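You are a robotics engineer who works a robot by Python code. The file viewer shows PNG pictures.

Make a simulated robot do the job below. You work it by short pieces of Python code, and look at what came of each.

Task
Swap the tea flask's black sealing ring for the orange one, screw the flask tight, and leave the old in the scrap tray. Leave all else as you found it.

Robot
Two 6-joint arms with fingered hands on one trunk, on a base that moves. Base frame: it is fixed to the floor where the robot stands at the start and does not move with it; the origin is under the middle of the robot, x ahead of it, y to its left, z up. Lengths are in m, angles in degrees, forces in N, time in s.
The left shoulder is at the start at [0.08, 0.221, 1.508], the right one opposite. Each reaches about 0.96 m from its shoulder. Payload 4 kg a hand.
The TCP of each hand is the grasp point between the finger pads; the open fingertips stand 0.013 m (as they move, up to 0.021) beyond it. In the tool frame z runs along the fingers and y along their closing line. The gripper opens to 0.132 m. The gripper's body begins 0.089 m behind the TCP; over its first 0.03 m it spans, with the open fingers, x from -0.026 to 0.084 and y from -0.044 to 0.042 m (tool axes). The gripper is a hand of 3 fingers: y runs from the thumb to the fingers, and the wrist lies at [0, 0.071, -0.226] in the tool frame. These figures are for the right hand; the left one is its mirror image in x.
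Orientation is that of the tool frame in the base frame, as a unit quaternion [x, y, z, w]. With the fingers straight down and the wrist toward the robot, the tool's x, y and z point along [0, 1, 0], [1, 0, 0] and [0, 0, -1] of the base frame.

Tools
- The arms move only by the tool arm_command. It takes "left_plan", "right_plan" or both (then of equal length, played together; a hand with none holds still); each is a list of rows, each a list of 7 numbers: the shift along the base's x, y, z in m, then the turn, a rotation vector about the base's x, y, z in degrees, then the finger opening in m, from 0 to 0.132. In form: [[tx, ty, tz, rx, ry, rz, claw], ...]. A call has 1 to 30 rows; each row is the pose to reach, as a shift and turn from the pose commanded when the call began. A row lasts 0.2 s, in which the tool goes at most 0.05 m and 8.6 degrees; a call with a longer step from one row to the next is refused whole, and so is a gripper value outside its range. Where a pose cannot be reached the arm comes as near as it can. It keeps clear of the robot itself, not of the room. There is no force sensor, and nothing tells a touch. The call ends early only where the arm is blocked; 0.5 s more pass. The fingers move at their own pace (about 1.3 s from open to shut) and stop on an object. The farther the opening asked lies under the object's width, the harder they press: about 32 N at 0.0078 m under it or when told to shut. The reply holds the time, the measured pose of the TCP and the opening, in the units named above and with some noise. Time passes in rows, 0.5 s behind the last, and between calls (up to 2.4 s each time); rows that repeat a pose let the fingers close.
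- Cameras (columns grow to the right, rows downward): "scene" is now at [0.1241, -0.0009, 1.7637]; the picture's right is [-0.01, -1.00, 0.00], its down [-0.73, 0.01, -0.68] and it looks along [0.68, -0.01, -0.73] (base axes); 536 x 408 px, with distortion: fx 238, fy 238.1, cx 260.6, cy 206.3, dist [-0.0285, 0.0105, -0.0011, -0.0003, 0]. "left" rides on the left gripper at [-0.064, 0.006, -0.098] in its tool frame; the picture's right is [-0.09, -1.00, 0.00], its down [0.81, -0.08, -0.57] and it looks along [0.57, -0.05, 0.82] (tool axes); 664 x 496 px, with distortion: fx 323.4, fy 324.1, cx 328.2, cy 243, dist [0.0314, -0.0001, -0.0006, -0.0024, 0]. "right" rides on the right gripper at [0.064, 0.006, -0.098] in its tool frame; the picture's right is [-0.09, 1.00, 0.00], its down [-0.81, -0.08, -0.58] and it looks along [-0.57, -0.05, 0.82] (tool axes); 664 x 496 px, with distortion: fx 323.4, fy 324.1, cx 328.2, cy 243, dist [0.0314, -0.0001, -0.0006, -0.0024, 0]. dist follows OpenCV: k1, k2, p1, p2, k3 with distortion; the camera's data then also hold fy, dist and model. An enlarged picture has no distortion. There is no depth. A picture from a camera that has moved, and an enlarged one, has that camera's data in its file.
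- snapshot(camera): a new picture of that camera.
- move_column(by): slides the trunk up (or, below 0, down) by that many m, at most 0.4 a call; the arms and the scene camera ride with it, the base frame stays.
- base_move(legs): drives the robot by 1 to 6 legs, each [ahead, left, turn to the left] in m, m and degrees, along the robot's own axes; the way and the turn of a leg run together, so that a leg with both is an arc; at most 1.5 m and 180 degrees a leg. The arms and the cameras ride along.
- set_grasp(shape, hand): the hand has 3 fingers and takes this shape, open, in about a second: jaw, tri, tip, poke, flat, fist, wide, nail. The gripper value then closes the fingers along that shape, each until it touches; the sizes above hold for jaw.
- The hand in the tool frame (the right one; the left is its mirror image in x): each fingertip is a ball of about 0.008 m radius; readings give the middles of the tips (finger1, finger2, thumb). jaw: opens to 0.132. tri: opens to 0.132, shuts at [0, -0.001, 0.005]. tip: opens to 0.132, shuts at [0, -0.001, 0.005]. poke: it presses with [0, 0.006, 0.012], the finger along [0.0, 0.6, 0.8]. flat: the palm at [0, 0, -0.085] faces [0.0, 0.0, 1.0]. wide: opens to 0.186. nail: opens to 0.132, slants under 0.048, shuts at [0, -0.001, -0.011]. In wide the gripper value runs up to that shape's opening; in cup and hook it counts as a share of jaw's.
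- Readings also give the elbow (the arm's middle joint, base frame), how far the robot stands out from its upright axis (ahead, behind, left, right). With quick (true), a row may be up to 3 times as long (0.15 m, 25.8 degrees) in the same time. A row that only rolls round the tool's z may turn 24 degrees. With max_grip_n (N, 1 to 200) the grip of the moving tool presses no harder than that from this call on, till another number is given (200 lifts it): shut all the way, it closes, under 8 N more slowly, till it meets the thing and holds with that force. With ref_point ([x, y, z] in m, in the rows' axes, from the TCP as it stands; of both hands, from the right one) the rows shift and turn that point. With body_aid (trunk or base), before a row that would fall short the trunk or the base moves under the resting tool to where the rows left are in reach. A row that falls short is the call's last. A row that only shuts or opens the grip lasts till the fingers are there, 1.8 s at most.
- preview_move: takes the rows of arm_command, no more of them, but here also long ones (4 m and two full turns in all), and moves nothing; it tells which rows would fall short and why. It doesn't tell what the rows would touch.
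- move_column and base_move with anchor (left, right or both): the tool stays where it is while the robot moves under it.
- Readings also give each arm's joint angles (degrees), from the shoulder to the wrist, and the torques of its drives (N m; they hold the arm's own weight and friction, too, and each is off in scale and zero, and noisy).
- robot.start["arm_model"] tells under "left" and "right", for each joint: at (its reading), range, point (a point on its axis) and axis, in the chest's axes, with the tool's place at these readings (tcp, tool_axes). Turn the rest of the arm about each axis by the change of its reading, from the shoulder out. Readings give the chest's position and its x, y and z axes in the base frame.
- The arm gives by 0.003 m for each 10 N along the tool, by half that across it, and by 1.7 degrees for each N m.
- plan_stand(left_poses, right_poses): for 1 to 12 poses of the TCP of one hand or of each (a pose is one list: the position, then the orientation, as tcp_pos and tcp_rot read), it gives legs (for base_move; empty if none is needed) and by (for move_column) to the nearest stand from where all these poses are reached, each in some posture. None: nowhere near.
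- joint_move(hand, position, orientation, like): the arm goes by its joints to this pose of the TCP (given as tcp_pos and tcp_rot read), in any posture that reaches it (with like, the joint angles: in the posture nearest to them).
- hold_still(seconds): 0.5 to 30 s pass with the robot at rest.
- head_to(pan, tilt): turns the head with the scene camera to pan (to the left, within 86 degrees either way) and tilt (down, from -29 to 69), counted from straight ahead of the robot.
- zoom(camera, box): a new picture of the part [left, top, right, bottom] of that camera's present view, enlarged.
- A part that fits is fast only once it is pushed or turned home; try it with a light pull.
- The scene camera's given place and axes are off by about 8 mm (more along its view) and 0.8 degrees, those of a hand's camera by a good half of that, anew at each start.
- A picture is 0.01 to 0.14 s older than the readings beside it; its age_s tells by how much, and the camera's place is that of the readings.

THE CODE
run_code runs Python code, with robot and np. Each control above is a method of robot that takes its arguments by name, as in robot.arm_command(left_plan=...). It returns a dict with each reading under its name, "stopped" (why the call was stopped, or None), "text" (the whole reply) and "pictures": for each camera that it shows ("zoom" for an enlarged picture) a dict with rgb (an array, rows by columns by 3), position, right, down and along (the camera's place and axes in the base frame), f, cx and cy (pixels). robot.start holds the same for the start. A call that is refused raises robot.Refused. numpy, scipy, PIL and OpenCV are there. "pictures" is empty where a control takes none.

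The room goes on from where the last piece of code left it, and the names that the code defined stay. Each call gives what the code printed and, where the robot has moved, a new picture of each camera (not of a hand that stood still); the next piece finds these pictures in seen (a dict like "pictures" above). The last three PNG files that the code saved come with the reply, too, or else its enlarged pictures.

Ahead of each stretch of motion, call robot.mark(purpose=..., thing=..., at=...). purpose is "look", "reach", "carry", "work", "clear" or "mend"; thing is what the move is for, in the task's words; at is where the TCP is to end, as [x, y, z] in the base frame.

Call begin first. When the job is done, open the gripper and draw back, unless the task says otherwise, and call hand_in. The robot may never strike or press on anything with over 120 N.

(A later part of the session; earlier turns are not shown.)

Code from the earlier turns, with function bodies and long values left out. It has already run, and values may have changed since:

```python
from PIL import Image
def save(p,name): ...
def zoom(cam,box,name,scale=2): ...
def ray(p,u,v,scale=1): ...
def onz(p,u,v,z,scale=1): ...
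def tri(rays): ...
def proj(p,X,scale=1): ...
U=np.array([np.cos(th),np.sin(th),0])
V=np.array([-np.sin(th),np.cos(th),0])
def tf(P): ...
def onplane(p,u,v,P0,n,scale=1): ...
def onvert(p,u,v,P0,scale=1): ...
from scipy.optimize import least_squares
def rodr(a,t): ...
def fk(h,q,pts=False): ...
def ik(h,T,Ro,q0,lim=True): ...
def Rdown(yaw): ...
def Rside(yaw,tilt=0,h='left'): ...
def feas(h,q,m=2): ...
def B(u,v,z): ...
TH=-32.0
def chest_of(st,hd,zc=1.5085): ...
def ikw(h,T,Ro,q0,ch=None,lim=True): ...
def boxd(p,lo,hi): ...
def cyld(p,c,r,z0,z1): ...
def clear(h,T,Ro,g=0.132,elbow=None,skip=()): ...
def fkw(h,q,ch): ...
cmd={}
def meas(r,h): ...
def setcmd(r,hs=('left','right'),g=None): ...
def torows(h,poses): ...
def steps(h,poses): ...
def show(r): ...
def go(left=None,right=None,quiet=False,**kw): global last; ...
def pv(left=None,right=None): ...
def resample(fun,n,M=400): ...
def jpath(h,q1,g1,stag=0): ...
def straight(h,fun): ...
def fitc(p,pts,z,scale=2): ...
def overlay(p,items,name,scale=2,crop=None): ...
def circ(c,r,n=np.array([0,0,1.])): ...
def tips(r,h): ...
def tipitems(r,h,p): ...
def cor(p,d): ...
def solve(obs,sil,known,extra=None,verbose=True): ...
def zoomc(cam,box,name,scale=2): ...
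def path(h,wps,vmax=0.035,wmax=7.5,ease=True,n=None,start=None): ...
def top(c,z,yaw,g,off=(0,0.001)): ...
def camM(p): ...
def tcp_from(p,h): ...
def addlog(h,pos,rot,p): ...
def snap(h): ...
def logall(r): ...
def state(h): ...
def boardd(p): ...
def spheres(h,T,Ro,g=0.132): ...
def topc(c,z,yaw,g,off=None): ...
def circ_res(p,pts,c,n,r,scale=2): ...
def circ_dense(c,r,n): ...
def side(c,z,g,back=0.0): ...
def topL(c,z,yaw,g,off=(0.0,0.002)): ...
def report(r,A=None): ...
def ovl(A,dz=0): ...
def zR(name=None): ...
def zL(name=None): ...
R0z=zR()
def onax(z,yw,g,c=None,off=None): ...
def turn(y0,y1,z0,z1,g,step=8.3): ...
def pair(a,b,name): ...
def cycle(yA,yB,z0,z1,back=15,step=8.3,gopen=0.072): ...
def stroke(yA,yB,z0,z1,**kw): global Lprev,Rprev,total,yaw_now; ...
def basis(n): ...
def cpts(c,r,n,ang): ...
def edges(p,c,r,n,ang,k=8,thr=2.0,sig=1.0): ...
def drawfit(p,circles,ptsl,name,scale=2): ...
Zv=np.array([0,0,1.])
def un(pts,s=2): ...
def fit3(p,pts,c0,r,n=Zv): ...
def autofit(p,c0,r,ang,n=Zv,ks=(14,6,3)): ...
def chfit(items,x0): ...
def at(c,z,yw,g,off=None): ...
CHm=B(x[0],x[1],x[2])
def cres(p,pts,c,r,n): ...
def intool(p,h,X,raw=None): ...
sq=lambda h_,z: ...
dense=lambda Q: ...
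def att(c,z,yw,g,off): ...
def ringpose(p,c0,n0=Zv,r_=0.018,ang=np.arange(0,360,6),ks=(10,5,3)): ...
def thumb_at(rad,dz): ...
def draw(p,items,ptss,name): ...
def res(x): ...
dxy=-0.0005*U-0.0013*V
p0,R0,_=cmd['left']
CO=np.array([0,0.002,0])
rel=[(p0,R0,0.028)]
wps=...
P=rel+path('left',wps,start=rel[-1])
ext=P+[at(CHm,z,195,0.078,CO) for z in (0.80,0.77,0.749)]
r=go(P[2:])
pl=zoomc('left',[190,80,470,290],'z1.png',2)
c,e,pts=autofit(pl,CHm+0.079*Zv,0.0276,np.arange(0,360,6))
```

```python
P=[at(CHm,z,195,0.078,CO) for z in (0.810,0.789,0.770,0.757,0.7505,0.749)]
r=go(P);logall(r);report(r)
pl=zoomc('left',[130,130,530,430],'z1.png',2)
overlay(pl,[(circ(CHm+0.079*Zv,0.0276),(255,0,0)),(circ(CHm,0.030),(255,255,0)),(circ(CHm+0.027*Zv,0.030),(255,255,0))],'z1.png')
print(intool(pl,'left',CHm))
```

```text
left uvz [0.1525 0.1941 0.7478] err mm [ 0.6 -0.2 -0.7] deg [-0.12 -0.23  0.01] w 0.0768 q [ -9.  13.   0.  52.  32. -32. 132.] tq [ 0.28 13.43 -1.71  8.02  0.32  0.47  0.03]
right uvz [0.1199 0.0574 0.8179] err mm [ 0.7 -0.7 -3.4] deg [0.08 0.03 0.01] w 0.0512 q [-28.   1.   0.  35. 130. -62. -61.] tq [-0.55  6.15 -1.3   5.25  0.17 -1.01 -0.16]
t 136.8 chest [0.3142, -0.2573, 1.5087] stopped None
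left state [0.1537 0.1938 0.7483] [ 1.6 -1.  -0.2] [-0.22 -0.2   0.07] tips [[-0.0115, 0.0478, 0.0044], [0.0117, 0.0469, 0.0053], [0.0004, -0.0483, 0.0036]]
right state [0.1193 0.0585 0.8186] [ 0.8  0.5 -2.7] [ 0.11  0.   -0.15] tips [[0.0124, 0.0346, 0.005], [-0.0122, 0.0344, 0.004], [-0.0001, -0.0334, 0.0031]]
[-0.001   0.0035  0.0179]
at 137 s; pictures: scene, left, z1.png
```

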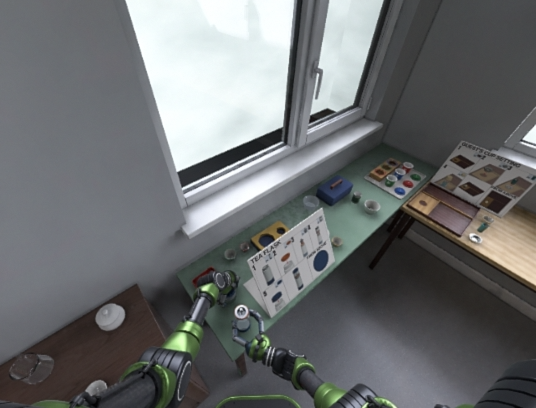

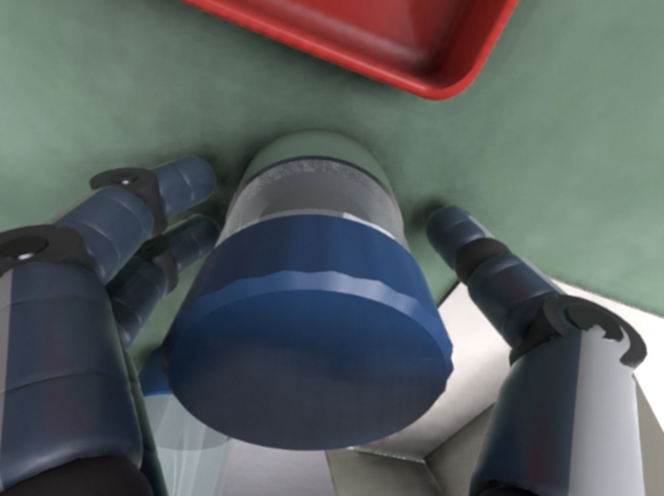

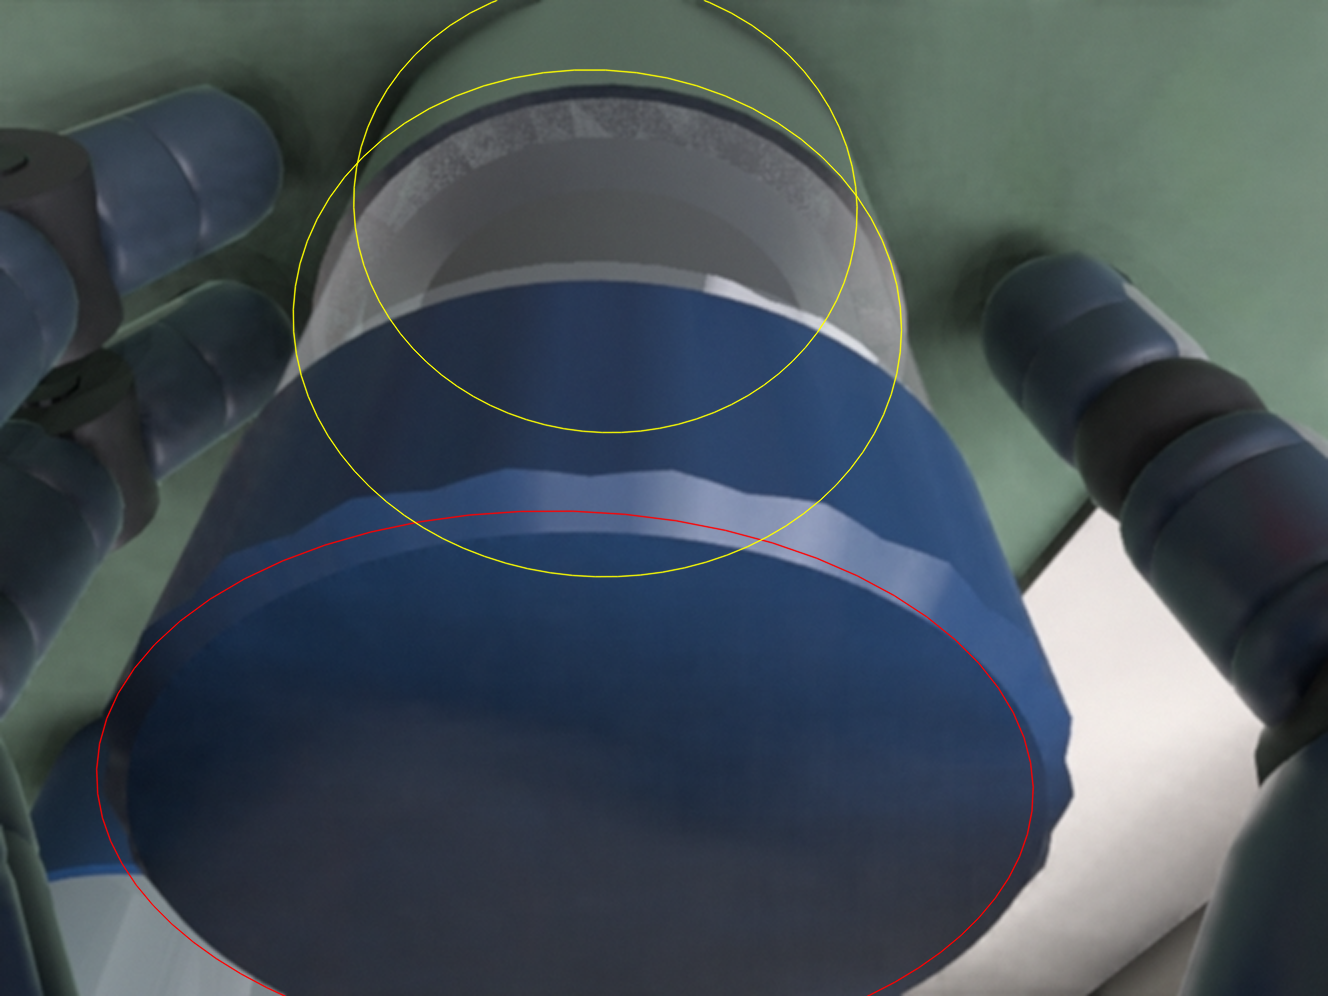

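```python
p0,R0,_=cmd['left']
r=go([(p0,R0,0.035)],max_grip_n=15);report(r)
pl=zoomc('left',[130,110,530,460],'z1.png',2)
c,e,pts=autofit(pl,CHm+0.079*Zv,0.0276,np.arange(0,360,6),ks=(14,5,3));print(tf(c),e,intool(pl,'left',c))
draw(pl,[(circ(c,0.0276),(255,0,0)),(circ(c-0.079*Zv,0.030),(255,255,0)),(circ(c-0.052*Zv,0.030),(255,255,0))],[pts],'z1.png')
NK=B(0.1208,0.0615,0.87)
wps=[(p0+0.03*Zv,R0,0.035),(B(0.135,0.186,0.84),R0,0.035),(B(0.112,0.160,0.905),R0,0.035),(B(0.110,0.11,0.934),R0,0.035),at(NK,0.932,195,0.035,CO),at(NK,0.905,195,0.035,CO)]
P=path('left',wps,vmax=0.028)
for p,Ro,g in P: print(tf(p).round(3),clear('left',p,Ro,0.06,skip=('str','cham','table')))
print(robot.preview_move(left_plan=torows('left',P))['text'])
```

```text
left uvz [0.1523 0.1941 0.7476] err mm [ 0.5 -0.1 -0.9] deg [-0.09 -0.07  0.01] w 0.0518 q [ -9.  13.   0.  52.  32. -32. 132.] tq [-0.43 12.89 -1.43  8.11  0.22  0.47  0.02]
right uvz [0.1199 0.0574 0.8179] err mm [ 0.7 -0.7 -3.4] deg [0.08 0.03 0.01] w 0.0512 q [-28.   1.   0.  35. 130. -62. -61.] tq [-0.37  5.6  -1.51  5.7   0.2  -0.97 -0.16]
t 138.0 chest [0.3143, -0.2572, 1.5087] stopped None
left state [0.1536 0.1939 0.748 ] [ 1.5 -1.  -0.5] [-0.23 -0.16  0.08] tips [[-0.0116, 0.0357, 0.0049], [0.0121, 0.0346, 0.0056], [0.0006, -0.0344, 0.0038]]
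right state [0.1194 0.0586 0.8186] [ 0.9  0.5 -2.7] [ 0.11  0.   -0.15] tips [[0.0124, 0.0346, 0.005], [-0.0122, 0.0344, 0.004], [-0.0001, -0.0334, 0.0031]]
[0.1506 0.1956 0.811 ] 0.18560588469871908 [-0.0023  0.0022 -0.063 ]
[0.152 0.194 0.765] (np.float64(0.03), 'tray', 2)
[0.152 0.194 0.783] (np.float64(0.035), 'tray', 2)
[0.148 0.192 0.802] (np.float64(0.047), 'tray', 2)
[0.141 0.189 0.822] (np.float64(0.046), 'board', 8)
[0.134 0.185 0.845] (np.float64(0.046), 'board', 8)
[0.125 0.178 0.869] (np.float64(0.051), 'board', 8)
[0.117 0.167 0.893] (np.float64(0.057), 'body', 0)
[0.11  0.154 0.912] (np.float64(0.052), 'board', 5)
[0.108 0.131 0.928] (np.float64(0.046), 'board', 5)
[0.11  0.108 0.934] (np.float64(0.048), 'board', 5)
[0.116 0.082 0.933] (np.float64(0.048), 'body', 0)
[0.122 0.063 0.932] (np.float64(0.047), 'body', 0)
[0.122 0.061 0.925] (np.float64(0.04), 'body', 0)
[0.122 0.061 0.905] (np.float64(0.02), 'body', 0)
every row is in reach
left fingertips at the last pose, as now bent (base frame): [[0.678, -0.055, 0.899], [0.671, -0.078, 0.899], [0.741, -0.087, 0.9]]
at 138 s; pictures: scene, left, z1.png
```

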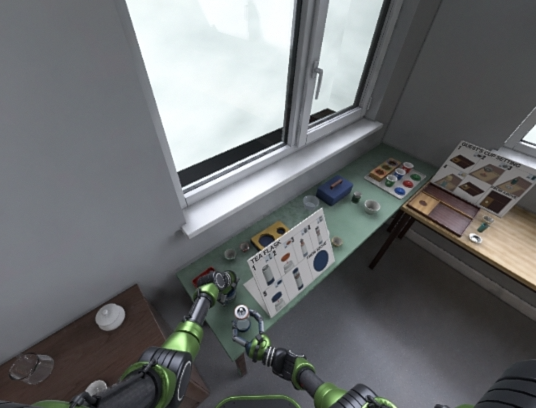

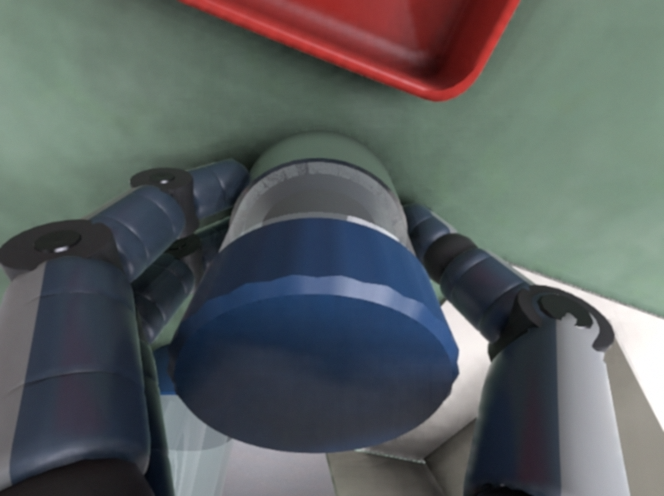

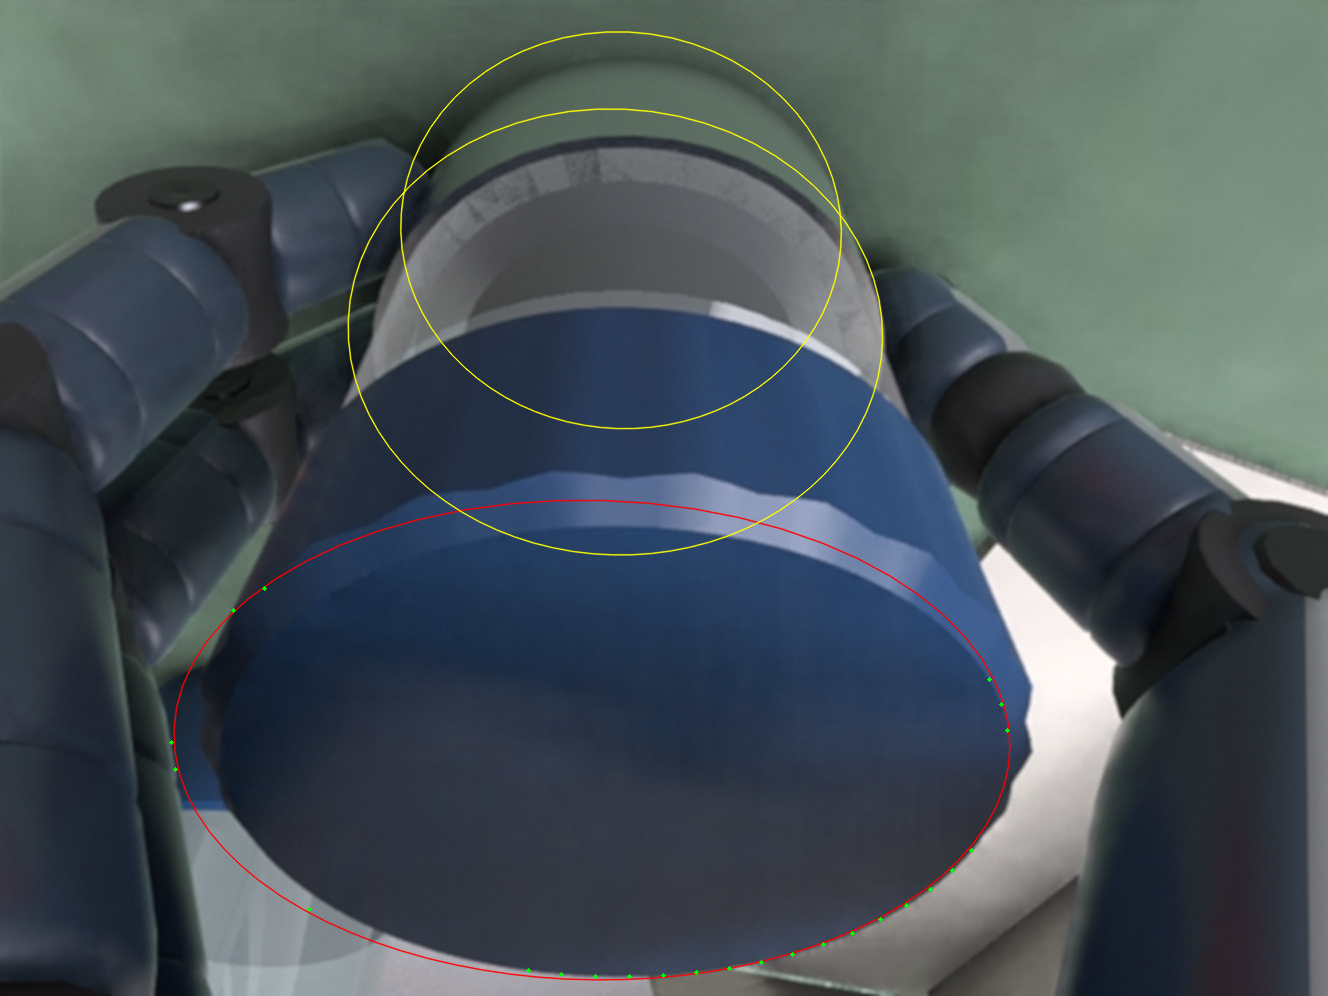

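```python
robot.mark(purpose='carry',thing='upper chamber onto the tea flask',at=[float(x) for x in at(NK,0.881,195,0.035,CO)[0]])
P=P[:-2]+[at(NK,z,195,0.035,CO) for z in (0.924,0.913,0.905,0.902)]
r=go(P);logall(r);report(r)
pl=zoomc('left',[130,110,530,460],'z1.png',2)
pr=zoomc('right',[160,0,440,210],'z2.png',2)
```

```text
left uvz [0.1233 0.0617 0.9019] err mm [ 0.8 -0.3  0.4] deg [-0.25 -0.04  0.01] w 0.0516 q [-23. -10.   0. 105.   9. -56. 166.] tq [-0.26  6.61 -1.68  9.57  0.2   0.8   0.08]
right uvz [0.1199 0.0574 0.8179] err mm [ 0.7 -0.7 -3.4] deg [0.08 0.03 0.01] w 0.0512 q [-28.   1.   0.  35. 130. -62. -61.] tq [-0.55  6.31 -1.39  5.54  0.21 -1.08 -0.19]
t 141.8 chest [0.3136, -0.2593, 1.5076] stopped None
left state [0.1232 0.0612 0.9019] [ 0.4 -0.6  0.4] [-0.04 -0.1   0.11] tips [[-0.0133, 0.0338, 0.0049], [0.0121, 0.0346, 0.0056], [0.0006, -0.0344, 0.0038]]
right state [0.1194 0.0586 0.8186] [ 0.9  0.5 -2.7] [ 0.11  0.   -0.14] tips [[0.0124, 0.0346, 0.005], [-0.0122, 0.0344, 0.004], [-0.0001, -0.0334, 0.0031]]
at 142 s; pictures: scene, left, z1.png, z2.png
```

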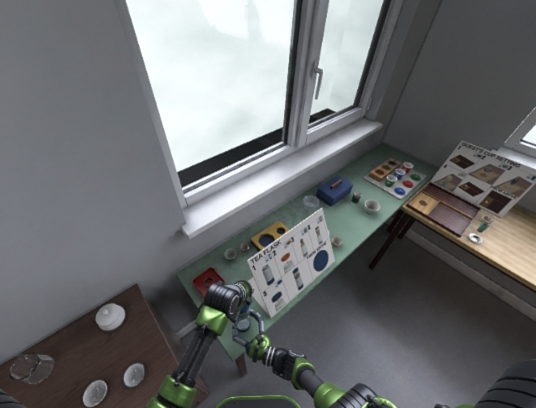

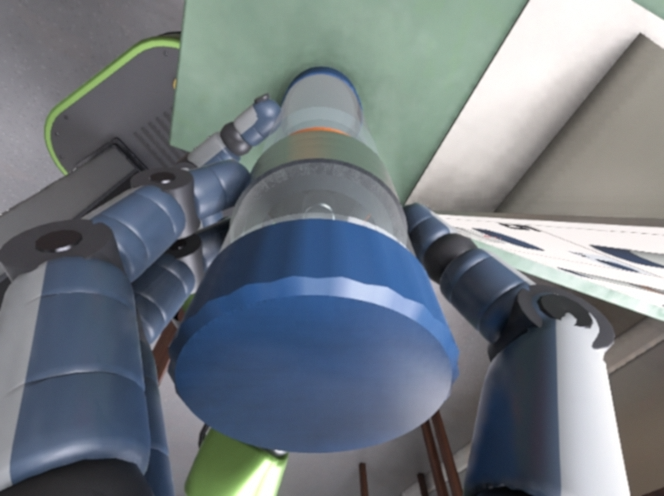

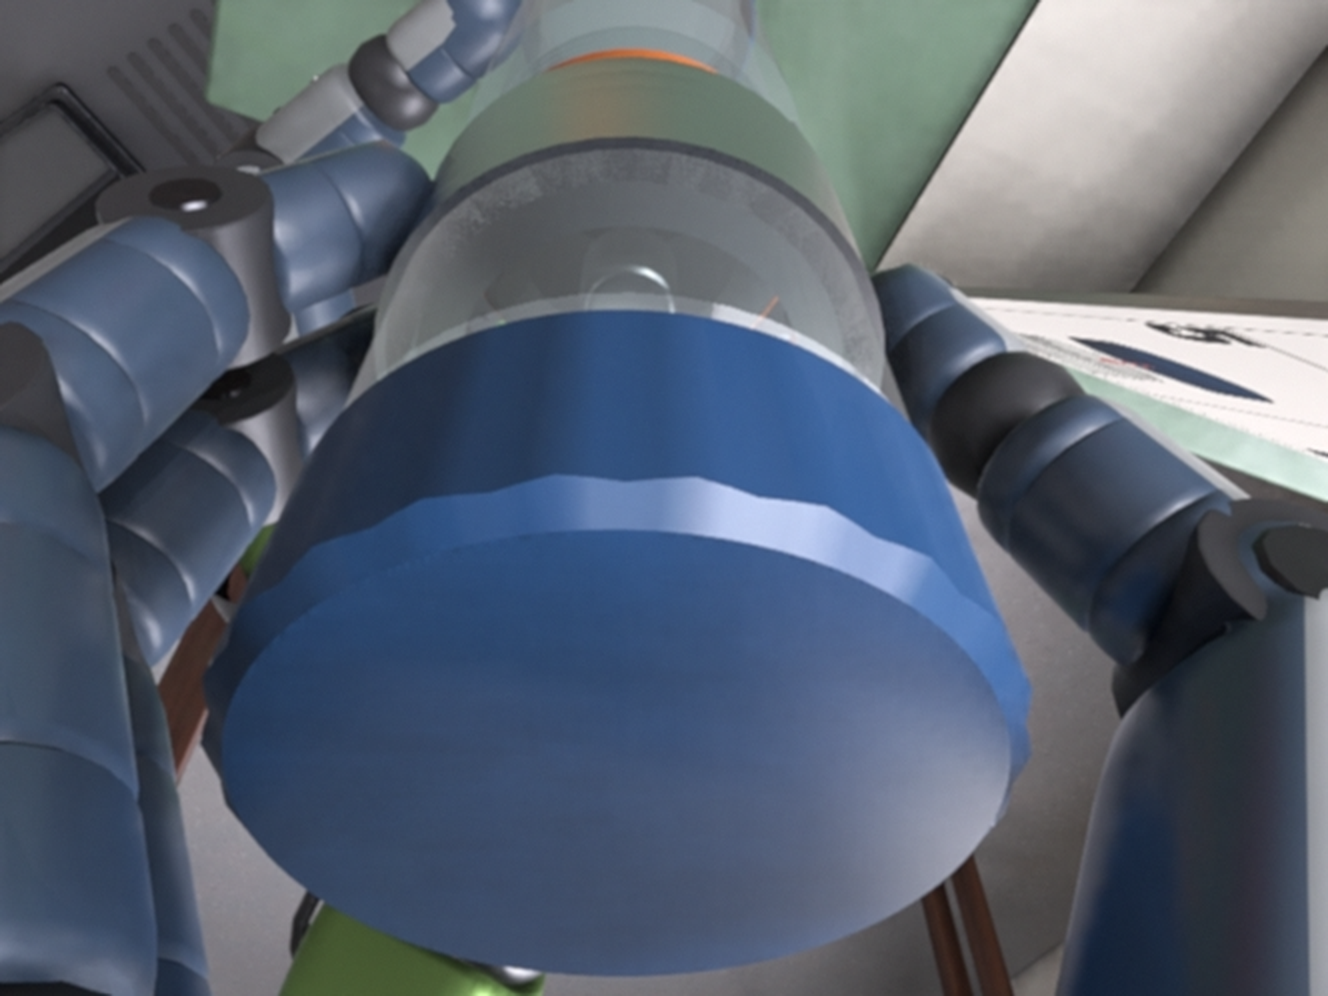

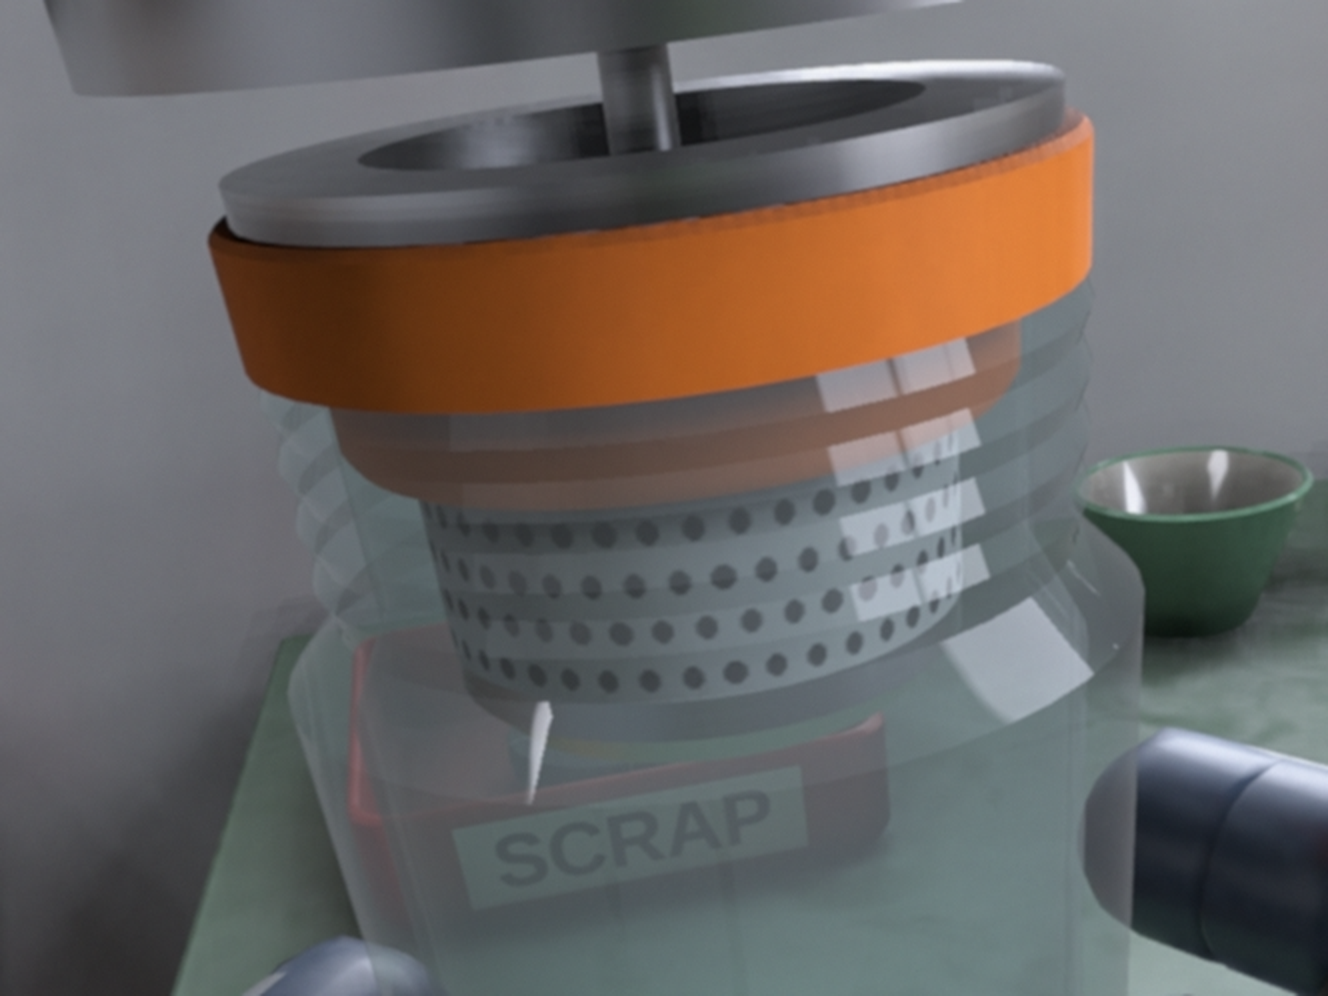

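```python
plz=zoomc('left',[220,110,420,260],'z1.png',2)
prz=zoomc('right',[160,0,440,210],'z2.png',2)
T,Ro=state('left')
def show_fit():
    pass
# ring outer (bottom edge) in the right camera
rb=un([(246,378),(290,400),(360,411),(460,413),(560,409),(660,399),(760,386),(860,366),(960,340),(1040,312),(1088,275)])
rt=un([(209,238),(240,250),(320,256),(420,253),(520,245),(620,234),(720,221),(820,203),(920,184),(1020,158),(1080,135),(1093,120)])
cb_=un([(76,92),(120,96),(200,93),(300,84),(400,73),(500,61),(600,50),(700,38),(800,23),(900,8)])
def res(x):
    rg=B(x[0],x[1],x[2]);return np.r_[cres(prz,rb,rg-x[4]*Zv,x[3],Zv),cres(prz,rt,rg-0.0005*Zv,x[3],Zv),(x[1]-0.0608)*3]*1000
s=least_squares(res,[0.1197,0.0608,0.8781,0.0245,0.008],x_scale=0.001,loss='soft_l1',f_scale=0.2);print('ring',s.x.round(4),np.sqrt((s.fun**2).mean()))
xr=s.x
for rr_ in (0.029,0.030):
    c,e=fit3(prz,cb_,B(0.1197,0.0608,0.884),rr_);print(rr_,'collar',tf(c),e)
draw(prz,[(circ(B(xr[0],xr[1],0.8845),0.030),(255,0,0)),(circ(B(xr[0],xr[1],0.8895),0.030),(255,0,0)),(circ(B(xr[0],xr[1],xr[2]-xr[4]),xr[3]),(0,0,255))],[cb_,rb],'z2.png')
Image.fromarray(R0z['rgb']).save('z3.png')
```

```text
ring [0.1191 0.0608 0.8788 0.0253 0.0075] 0.07772445977105116
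0.029 collar [0.116  0.0744 0.8845] 0.04390512734171367
0.03 collar [0.1162 0.0785 0.8843] 0.045419219183631544
at 142 s; pictures: z1.png, z2.png, z3.png
```

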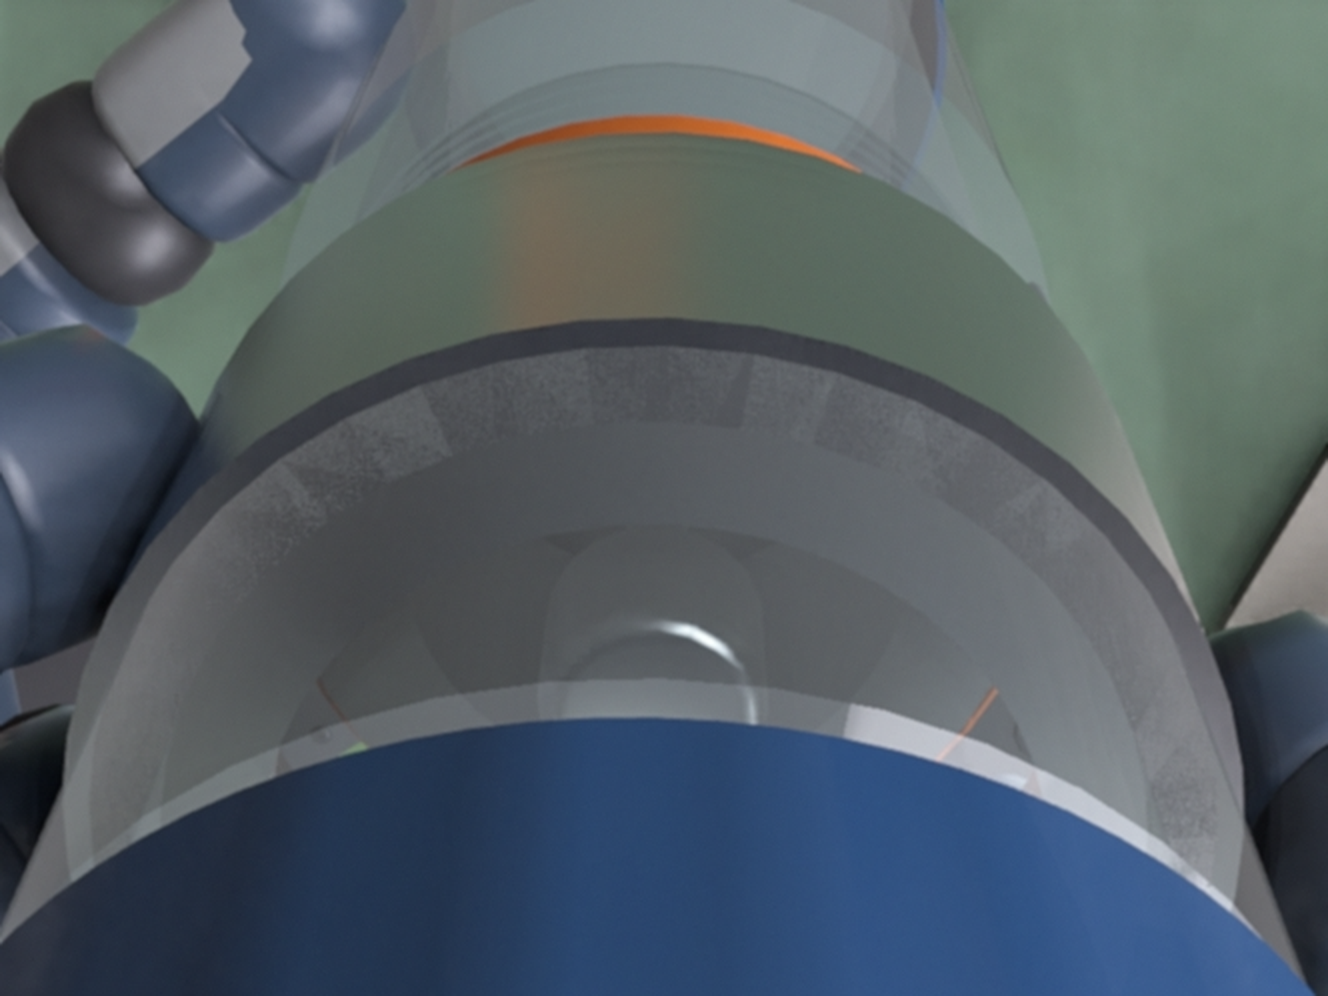

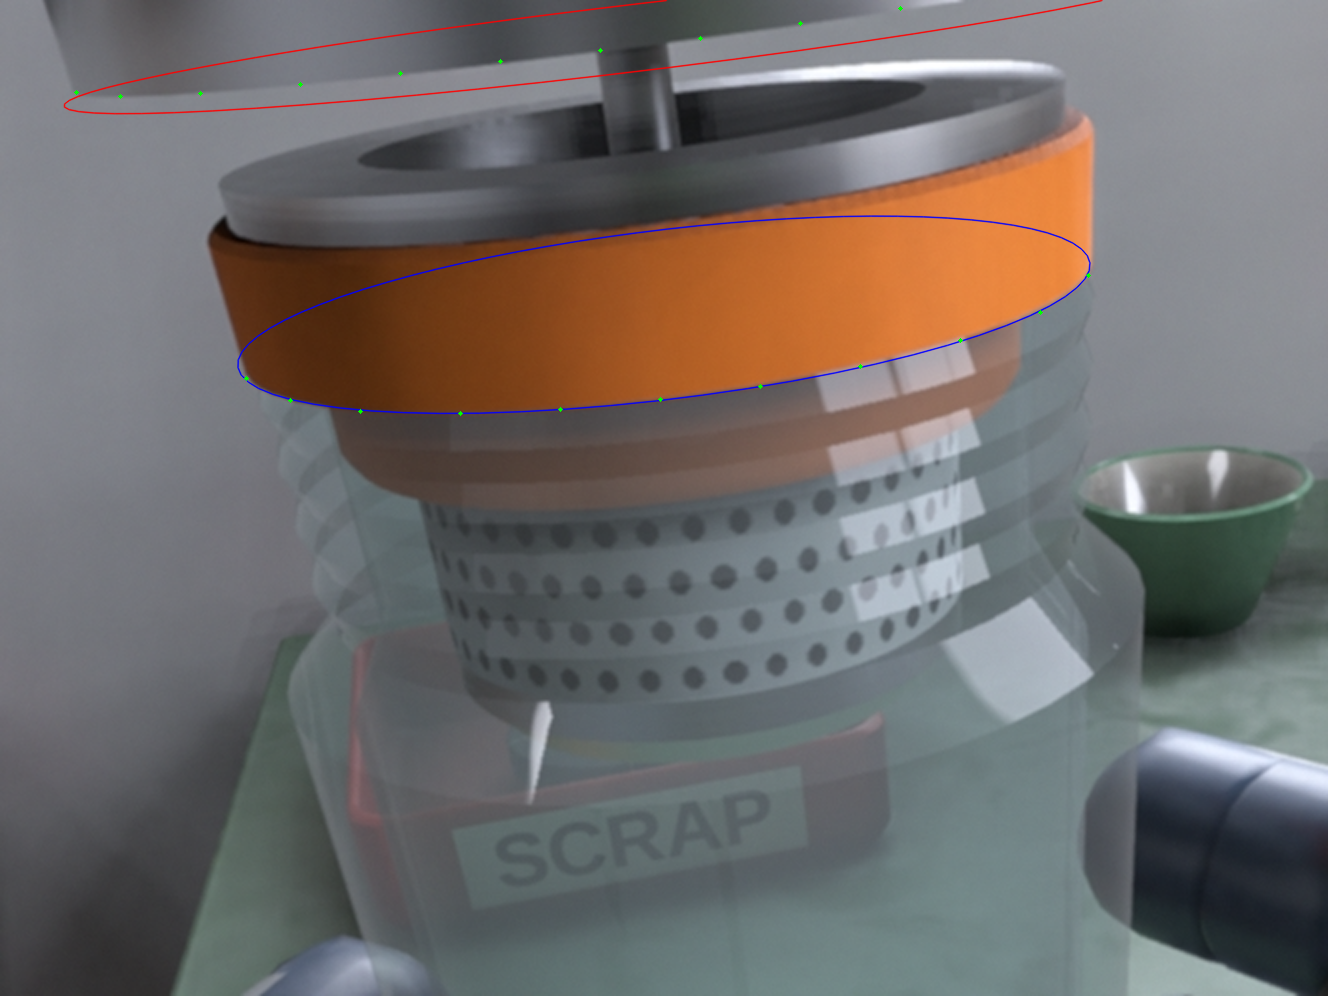

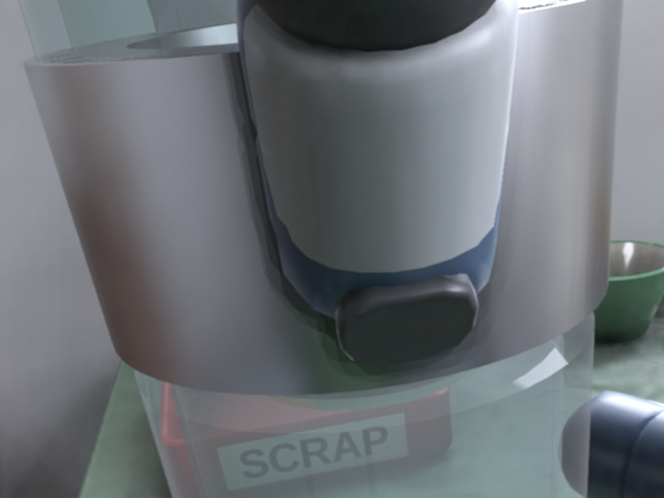

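```python
colb0=[(120,357),(150,377),(200,389),(250,394),(300,393),(350,389),(400,382),(450,373),(500,360),(550,341),(590,318),(606,298)]
colt0=[(25,63),(60,64),(120,61),(180,56),(230,51),(530,11),(570,4)]
def res(x):
    b=B(x[0],x[1],x[2]);return np.r_[cres(R0z,colb0,b,x[3],Zv),cres(R0z,colt0,b+x[4]*Zv,x[3],Zv),(x[1]-0.0603)*3]*1000
s=least_squares(res,[0.1197,0.0603,0.8564,0.03,0.027],x_scale=0.001,loss='soft_l1',f_scale=0.2);print('tight collar',s.x.round(4),np.sqrt((s.fun**2).mean()))
rcol,hcol=s.x[3:5];x_tight=s.x.copy()
cbL=un([(230,365),(280,292),(340,236),(400,197),(460,168),(520,149),(590,136),(660,132),(730,137),(800,152),(860,173),(920,202),(980,241),(1040,295),(1090,370)])
ctL=un([(66,760),(85,670),(125,590),(180,510),(250,443),(330,393),(420,354),(500,333),(580,321),(660,318),(750,325),(840,345),(930,381),(1010,425),(1080,478),(1150,555),(1205,635),(1240,750)])
rbL=un([(455,170),(500,149),(550,130),(600,119),(650,115),(700,118),(750,127),(800,143),(850,166)])
capL=un([(222,740),(235,690),(280,640),(350,592),(440,556),(530,536),(620,529),(710,536),(800,561),(880,596),(950,645),(995,700),(1012,760),(995,825),(940,885),(860,930),(760,962),(640,976),(520,968),(420,946),(330,908),(260,850)])
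def res(x):
    b=B(*x[:3]);n=Zv+x[3]*U+x[4]*V;n/=np.linalg.norm(n)
    return np.r_[cres(plz,cbL,b,rcol,n),cres(plz,ctL,b+hcol*n,rcol,n),cres(pl,capL,b+x[5]*n,x[6],n),(x[5]-0.079)*0.3,(x[2]-0.885)*0.5]*1000
s=least_squares(res,[0.121,0.061,0.885,0,0,0.079,0.0276],x_scale=0.001,loss='soft_l1',f_scale=0.2);xc=s.x;print('chamber',xc.round(4),np.degrees(xc[3:5]).round(2),np.sqrt((s.fun**2).mean()))
s=least_squares(lambda x:cres(plz,rbL,B(x[0],x[1],0.8713),0.0253,Zv)*1000,[0.12,0.061],x_scale=0.001);print('ring L',s.x.round(4),np.sqrt((s.fun**2).mean()))
print('tool',intool(plz,'left',B(*xc[:3])))
n=Zv+xc[3]*U+xc[4]*V;b=B(*xc[:3])
draw(plz,[(circ(b,rcol,n),(255,0,0)),(circ(b+hcol*n,rcol,n),(255,0,0)),(circ(B(s.x[0],s.x[1],0.8713),0.0253),(0,0,255))],[cbL,ctL,rbL],'z1.png')
```

```text
tight collar [0.1199 0.0603 0.8566 0.0303 0.027 ] 0.08411316827008844
chamber [ 0.123   0.0595  0.8823  0.0024 -0.0084  0.0805  0.028 ] [ 0.14 -0.48] 0.22498103797717292
ring L [0.1219 0.062 ] 0.07113801685092222
tool [0.0016 0.0007 0.0196]
at 142 s; pictures: z1.png
```

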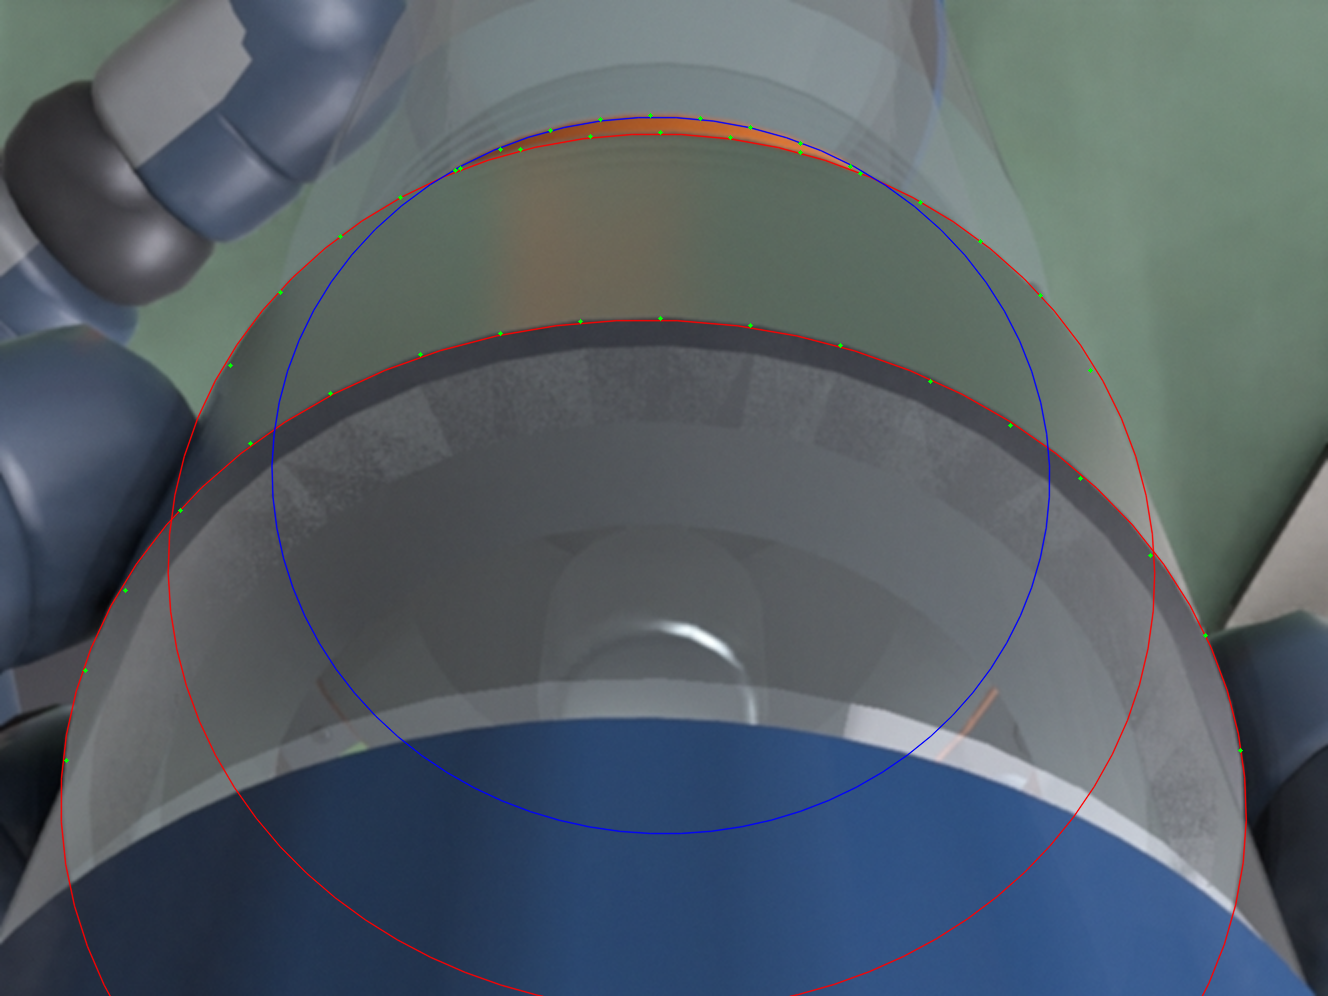

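```python
p0,R0,_=cmd['left']
dxy=-0.0003*U+0.0014*V
P=[(p0+dxy-z*Zv,R0,0.035) for z in (0.002,0.005,0.009,0.013,0.017,0.020,0.0225,0.0238)]
r=go(P);logall(r);report(r)
Rn=zR();pair(R0z,Rn,'z1.png')
pl=zoomc('left',[130,110,530,460],'z2.png',2)
def colz(p,z0,ang=np.r_[205:345:5]):
    pts=edges(p,B(x_tight[0],x_tight[1],z0),rcol,Zv,ang,k=16)
    pts=edges(p,B(x_tight[0],x_tight[1],z0),rcol,Zv,ang,k=16)
    s=least_squares(lambda x:cres(p,pts,B(x[0],x_tight[1],x[1]),rcol,Zv)*1000,[x_tight[0],z0],x_scale=0.001,loss='soft_l1',f_scale=0.1)
    pts=edges(p,B(s.x[0],x_tight[1],s.x[1]),rcol,Zv,ang,k=4)
    s=least_squares(lambda x:cres(p,pts,B(x[0],x_tight[1],x[1]),rcol,Zv)*1000,s.x,x_scale=0.001,loss='soft_l1',f_scale=0.1)
    return s.x.round(4),np.sqrt((s.fun**2).mean()).round(3),len(pts)
print('ref',colz(R0z,0.8566),'now',colz(Rn,0.862))
```

```text
left uvz [0.1249 0.0649 0.8875] err mm [3.4 0.3 9.8] deg [0.18 0.14 0.07] w 0.0528 q [-23.  -9.   0. 102.   9. -54. 166.] tq [-0.52 -1.   -1.29  1.97  0.32 -0.22  0.2 ]
right uvz [0.1193 0.0575 0.8194] err mm [ 0.2 -0.3 -1.9] deg [ 0.08  0.03 -0.14] w 0.0512 q [-28.   1.   0.  34. 130. -62. -61.] tq [-1.5   5.63 -1.33  6.29 -0.14 -1.75 -0.41]
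t 143.8 chest [0.3103, -0.259, 1.5085] stopped None
left state [0.1237 0.0634 0.8876] [ 1.6 -0.4  9.9] [ 0.23  0.18 -0.02] tips [[-0.0117, 0.0348, 0.0053], [0.0123, 0.0357, 0.0042], [0.0002, -0.0336, 0.0046]]
right state [0.1193 0.0583 0.8186] [ 0.7  0.4 -2.7] [ 0.11 -0.02 -0.18] tips [[0.0124, 0.0346, 0.005], [-0.0122, 0.0344, 0.004], [-0.0001, -0.0334, 0.0031]]
ref (array([0.1195, 0.8566]), np.float64(0.114), 27) now (array([0.12  , 0.8618]), np.float64(0.156), 11)
at 144 s; pictures: scene, left, tmp.png, z1.png, z2.png
```

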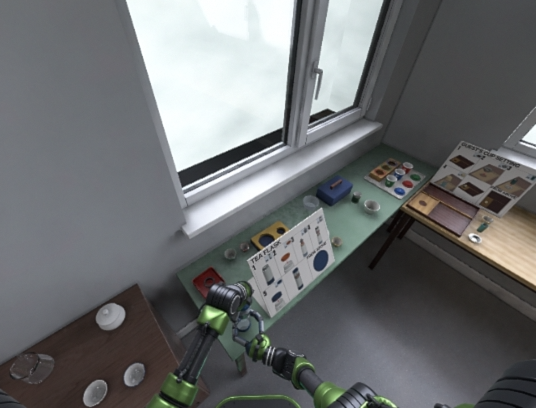

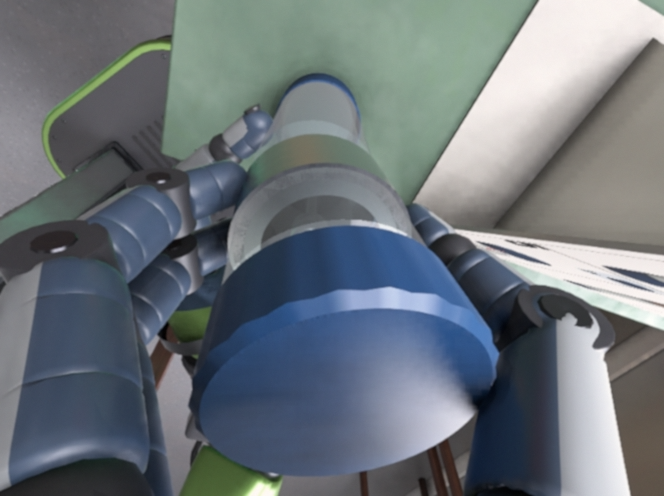

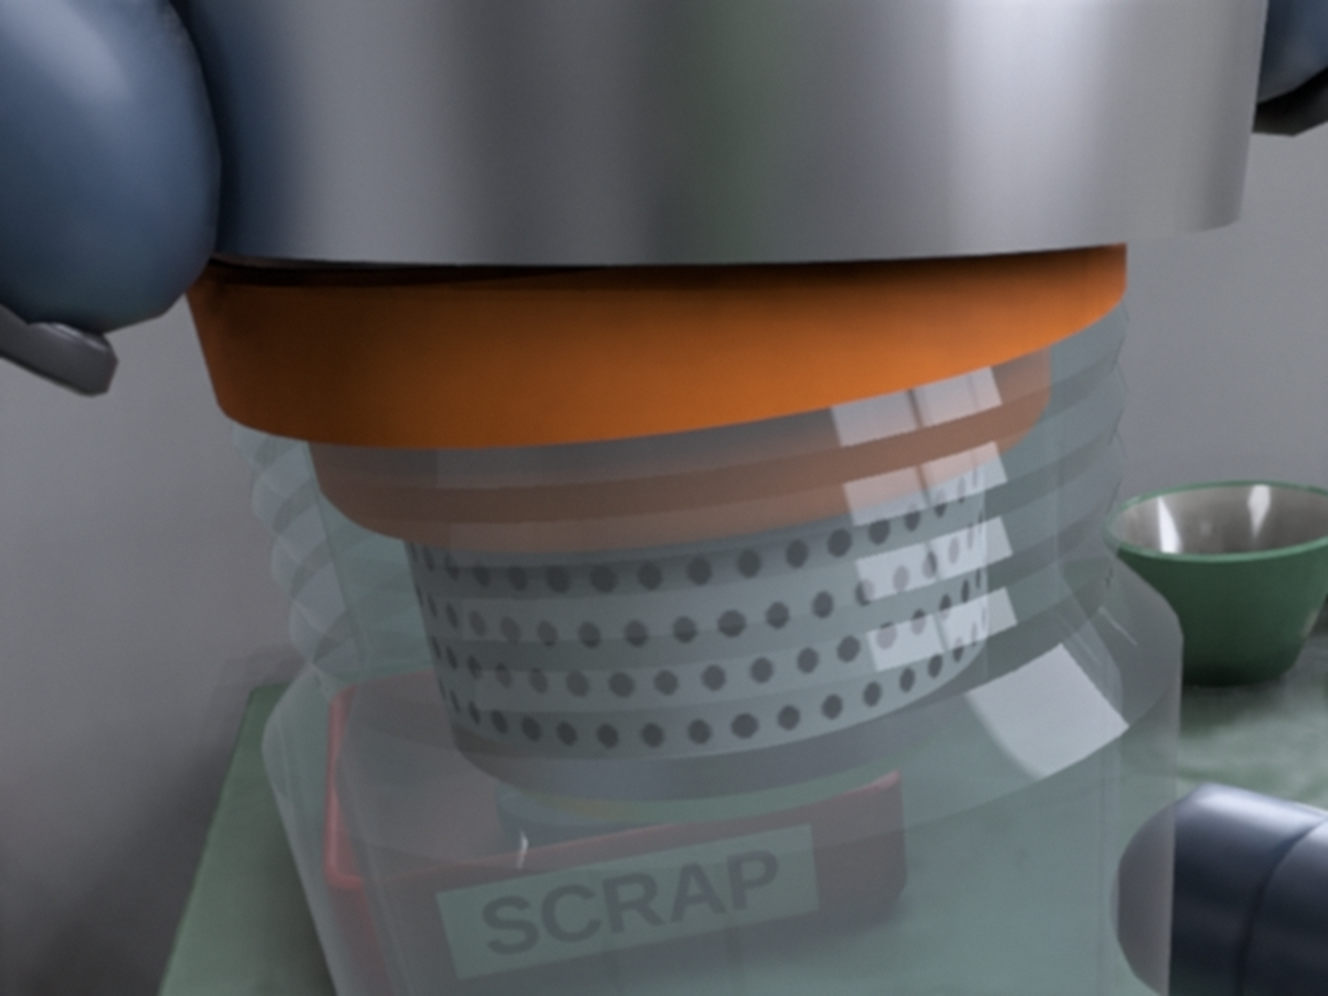

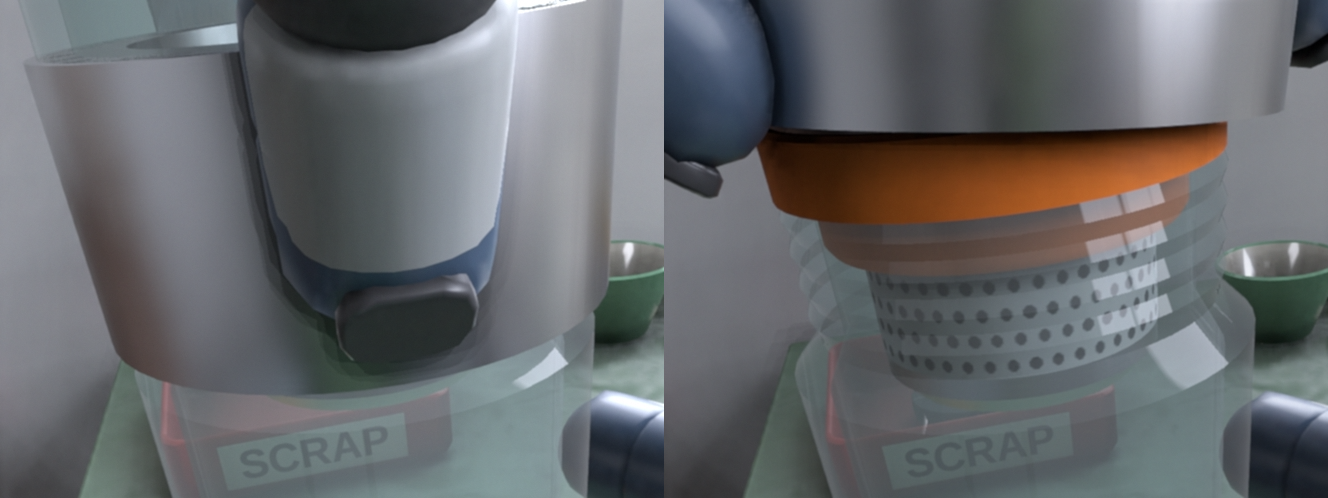

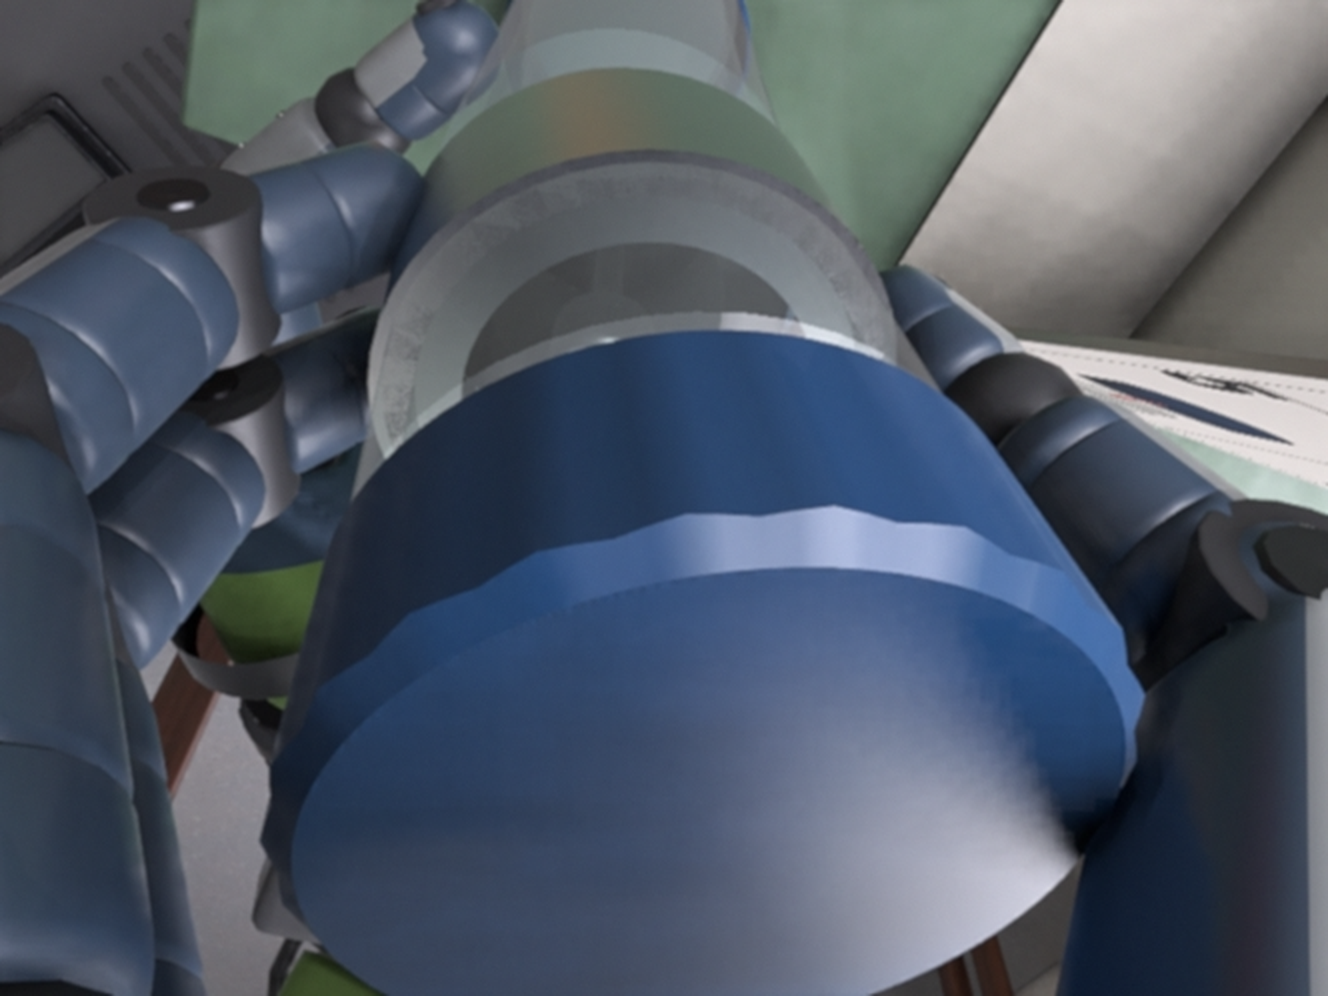

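```python
plz=zoomc('left',[220,110,420,260],'z1.png',2)
pl=zoomc('left',[150,200,540,493],'z2.png',2)
prz=zoomc('right',[150,0,450,225],'z3.png',2)
```

```text
at 144 s; pictures: z1.png, z2.png, z3.png
```

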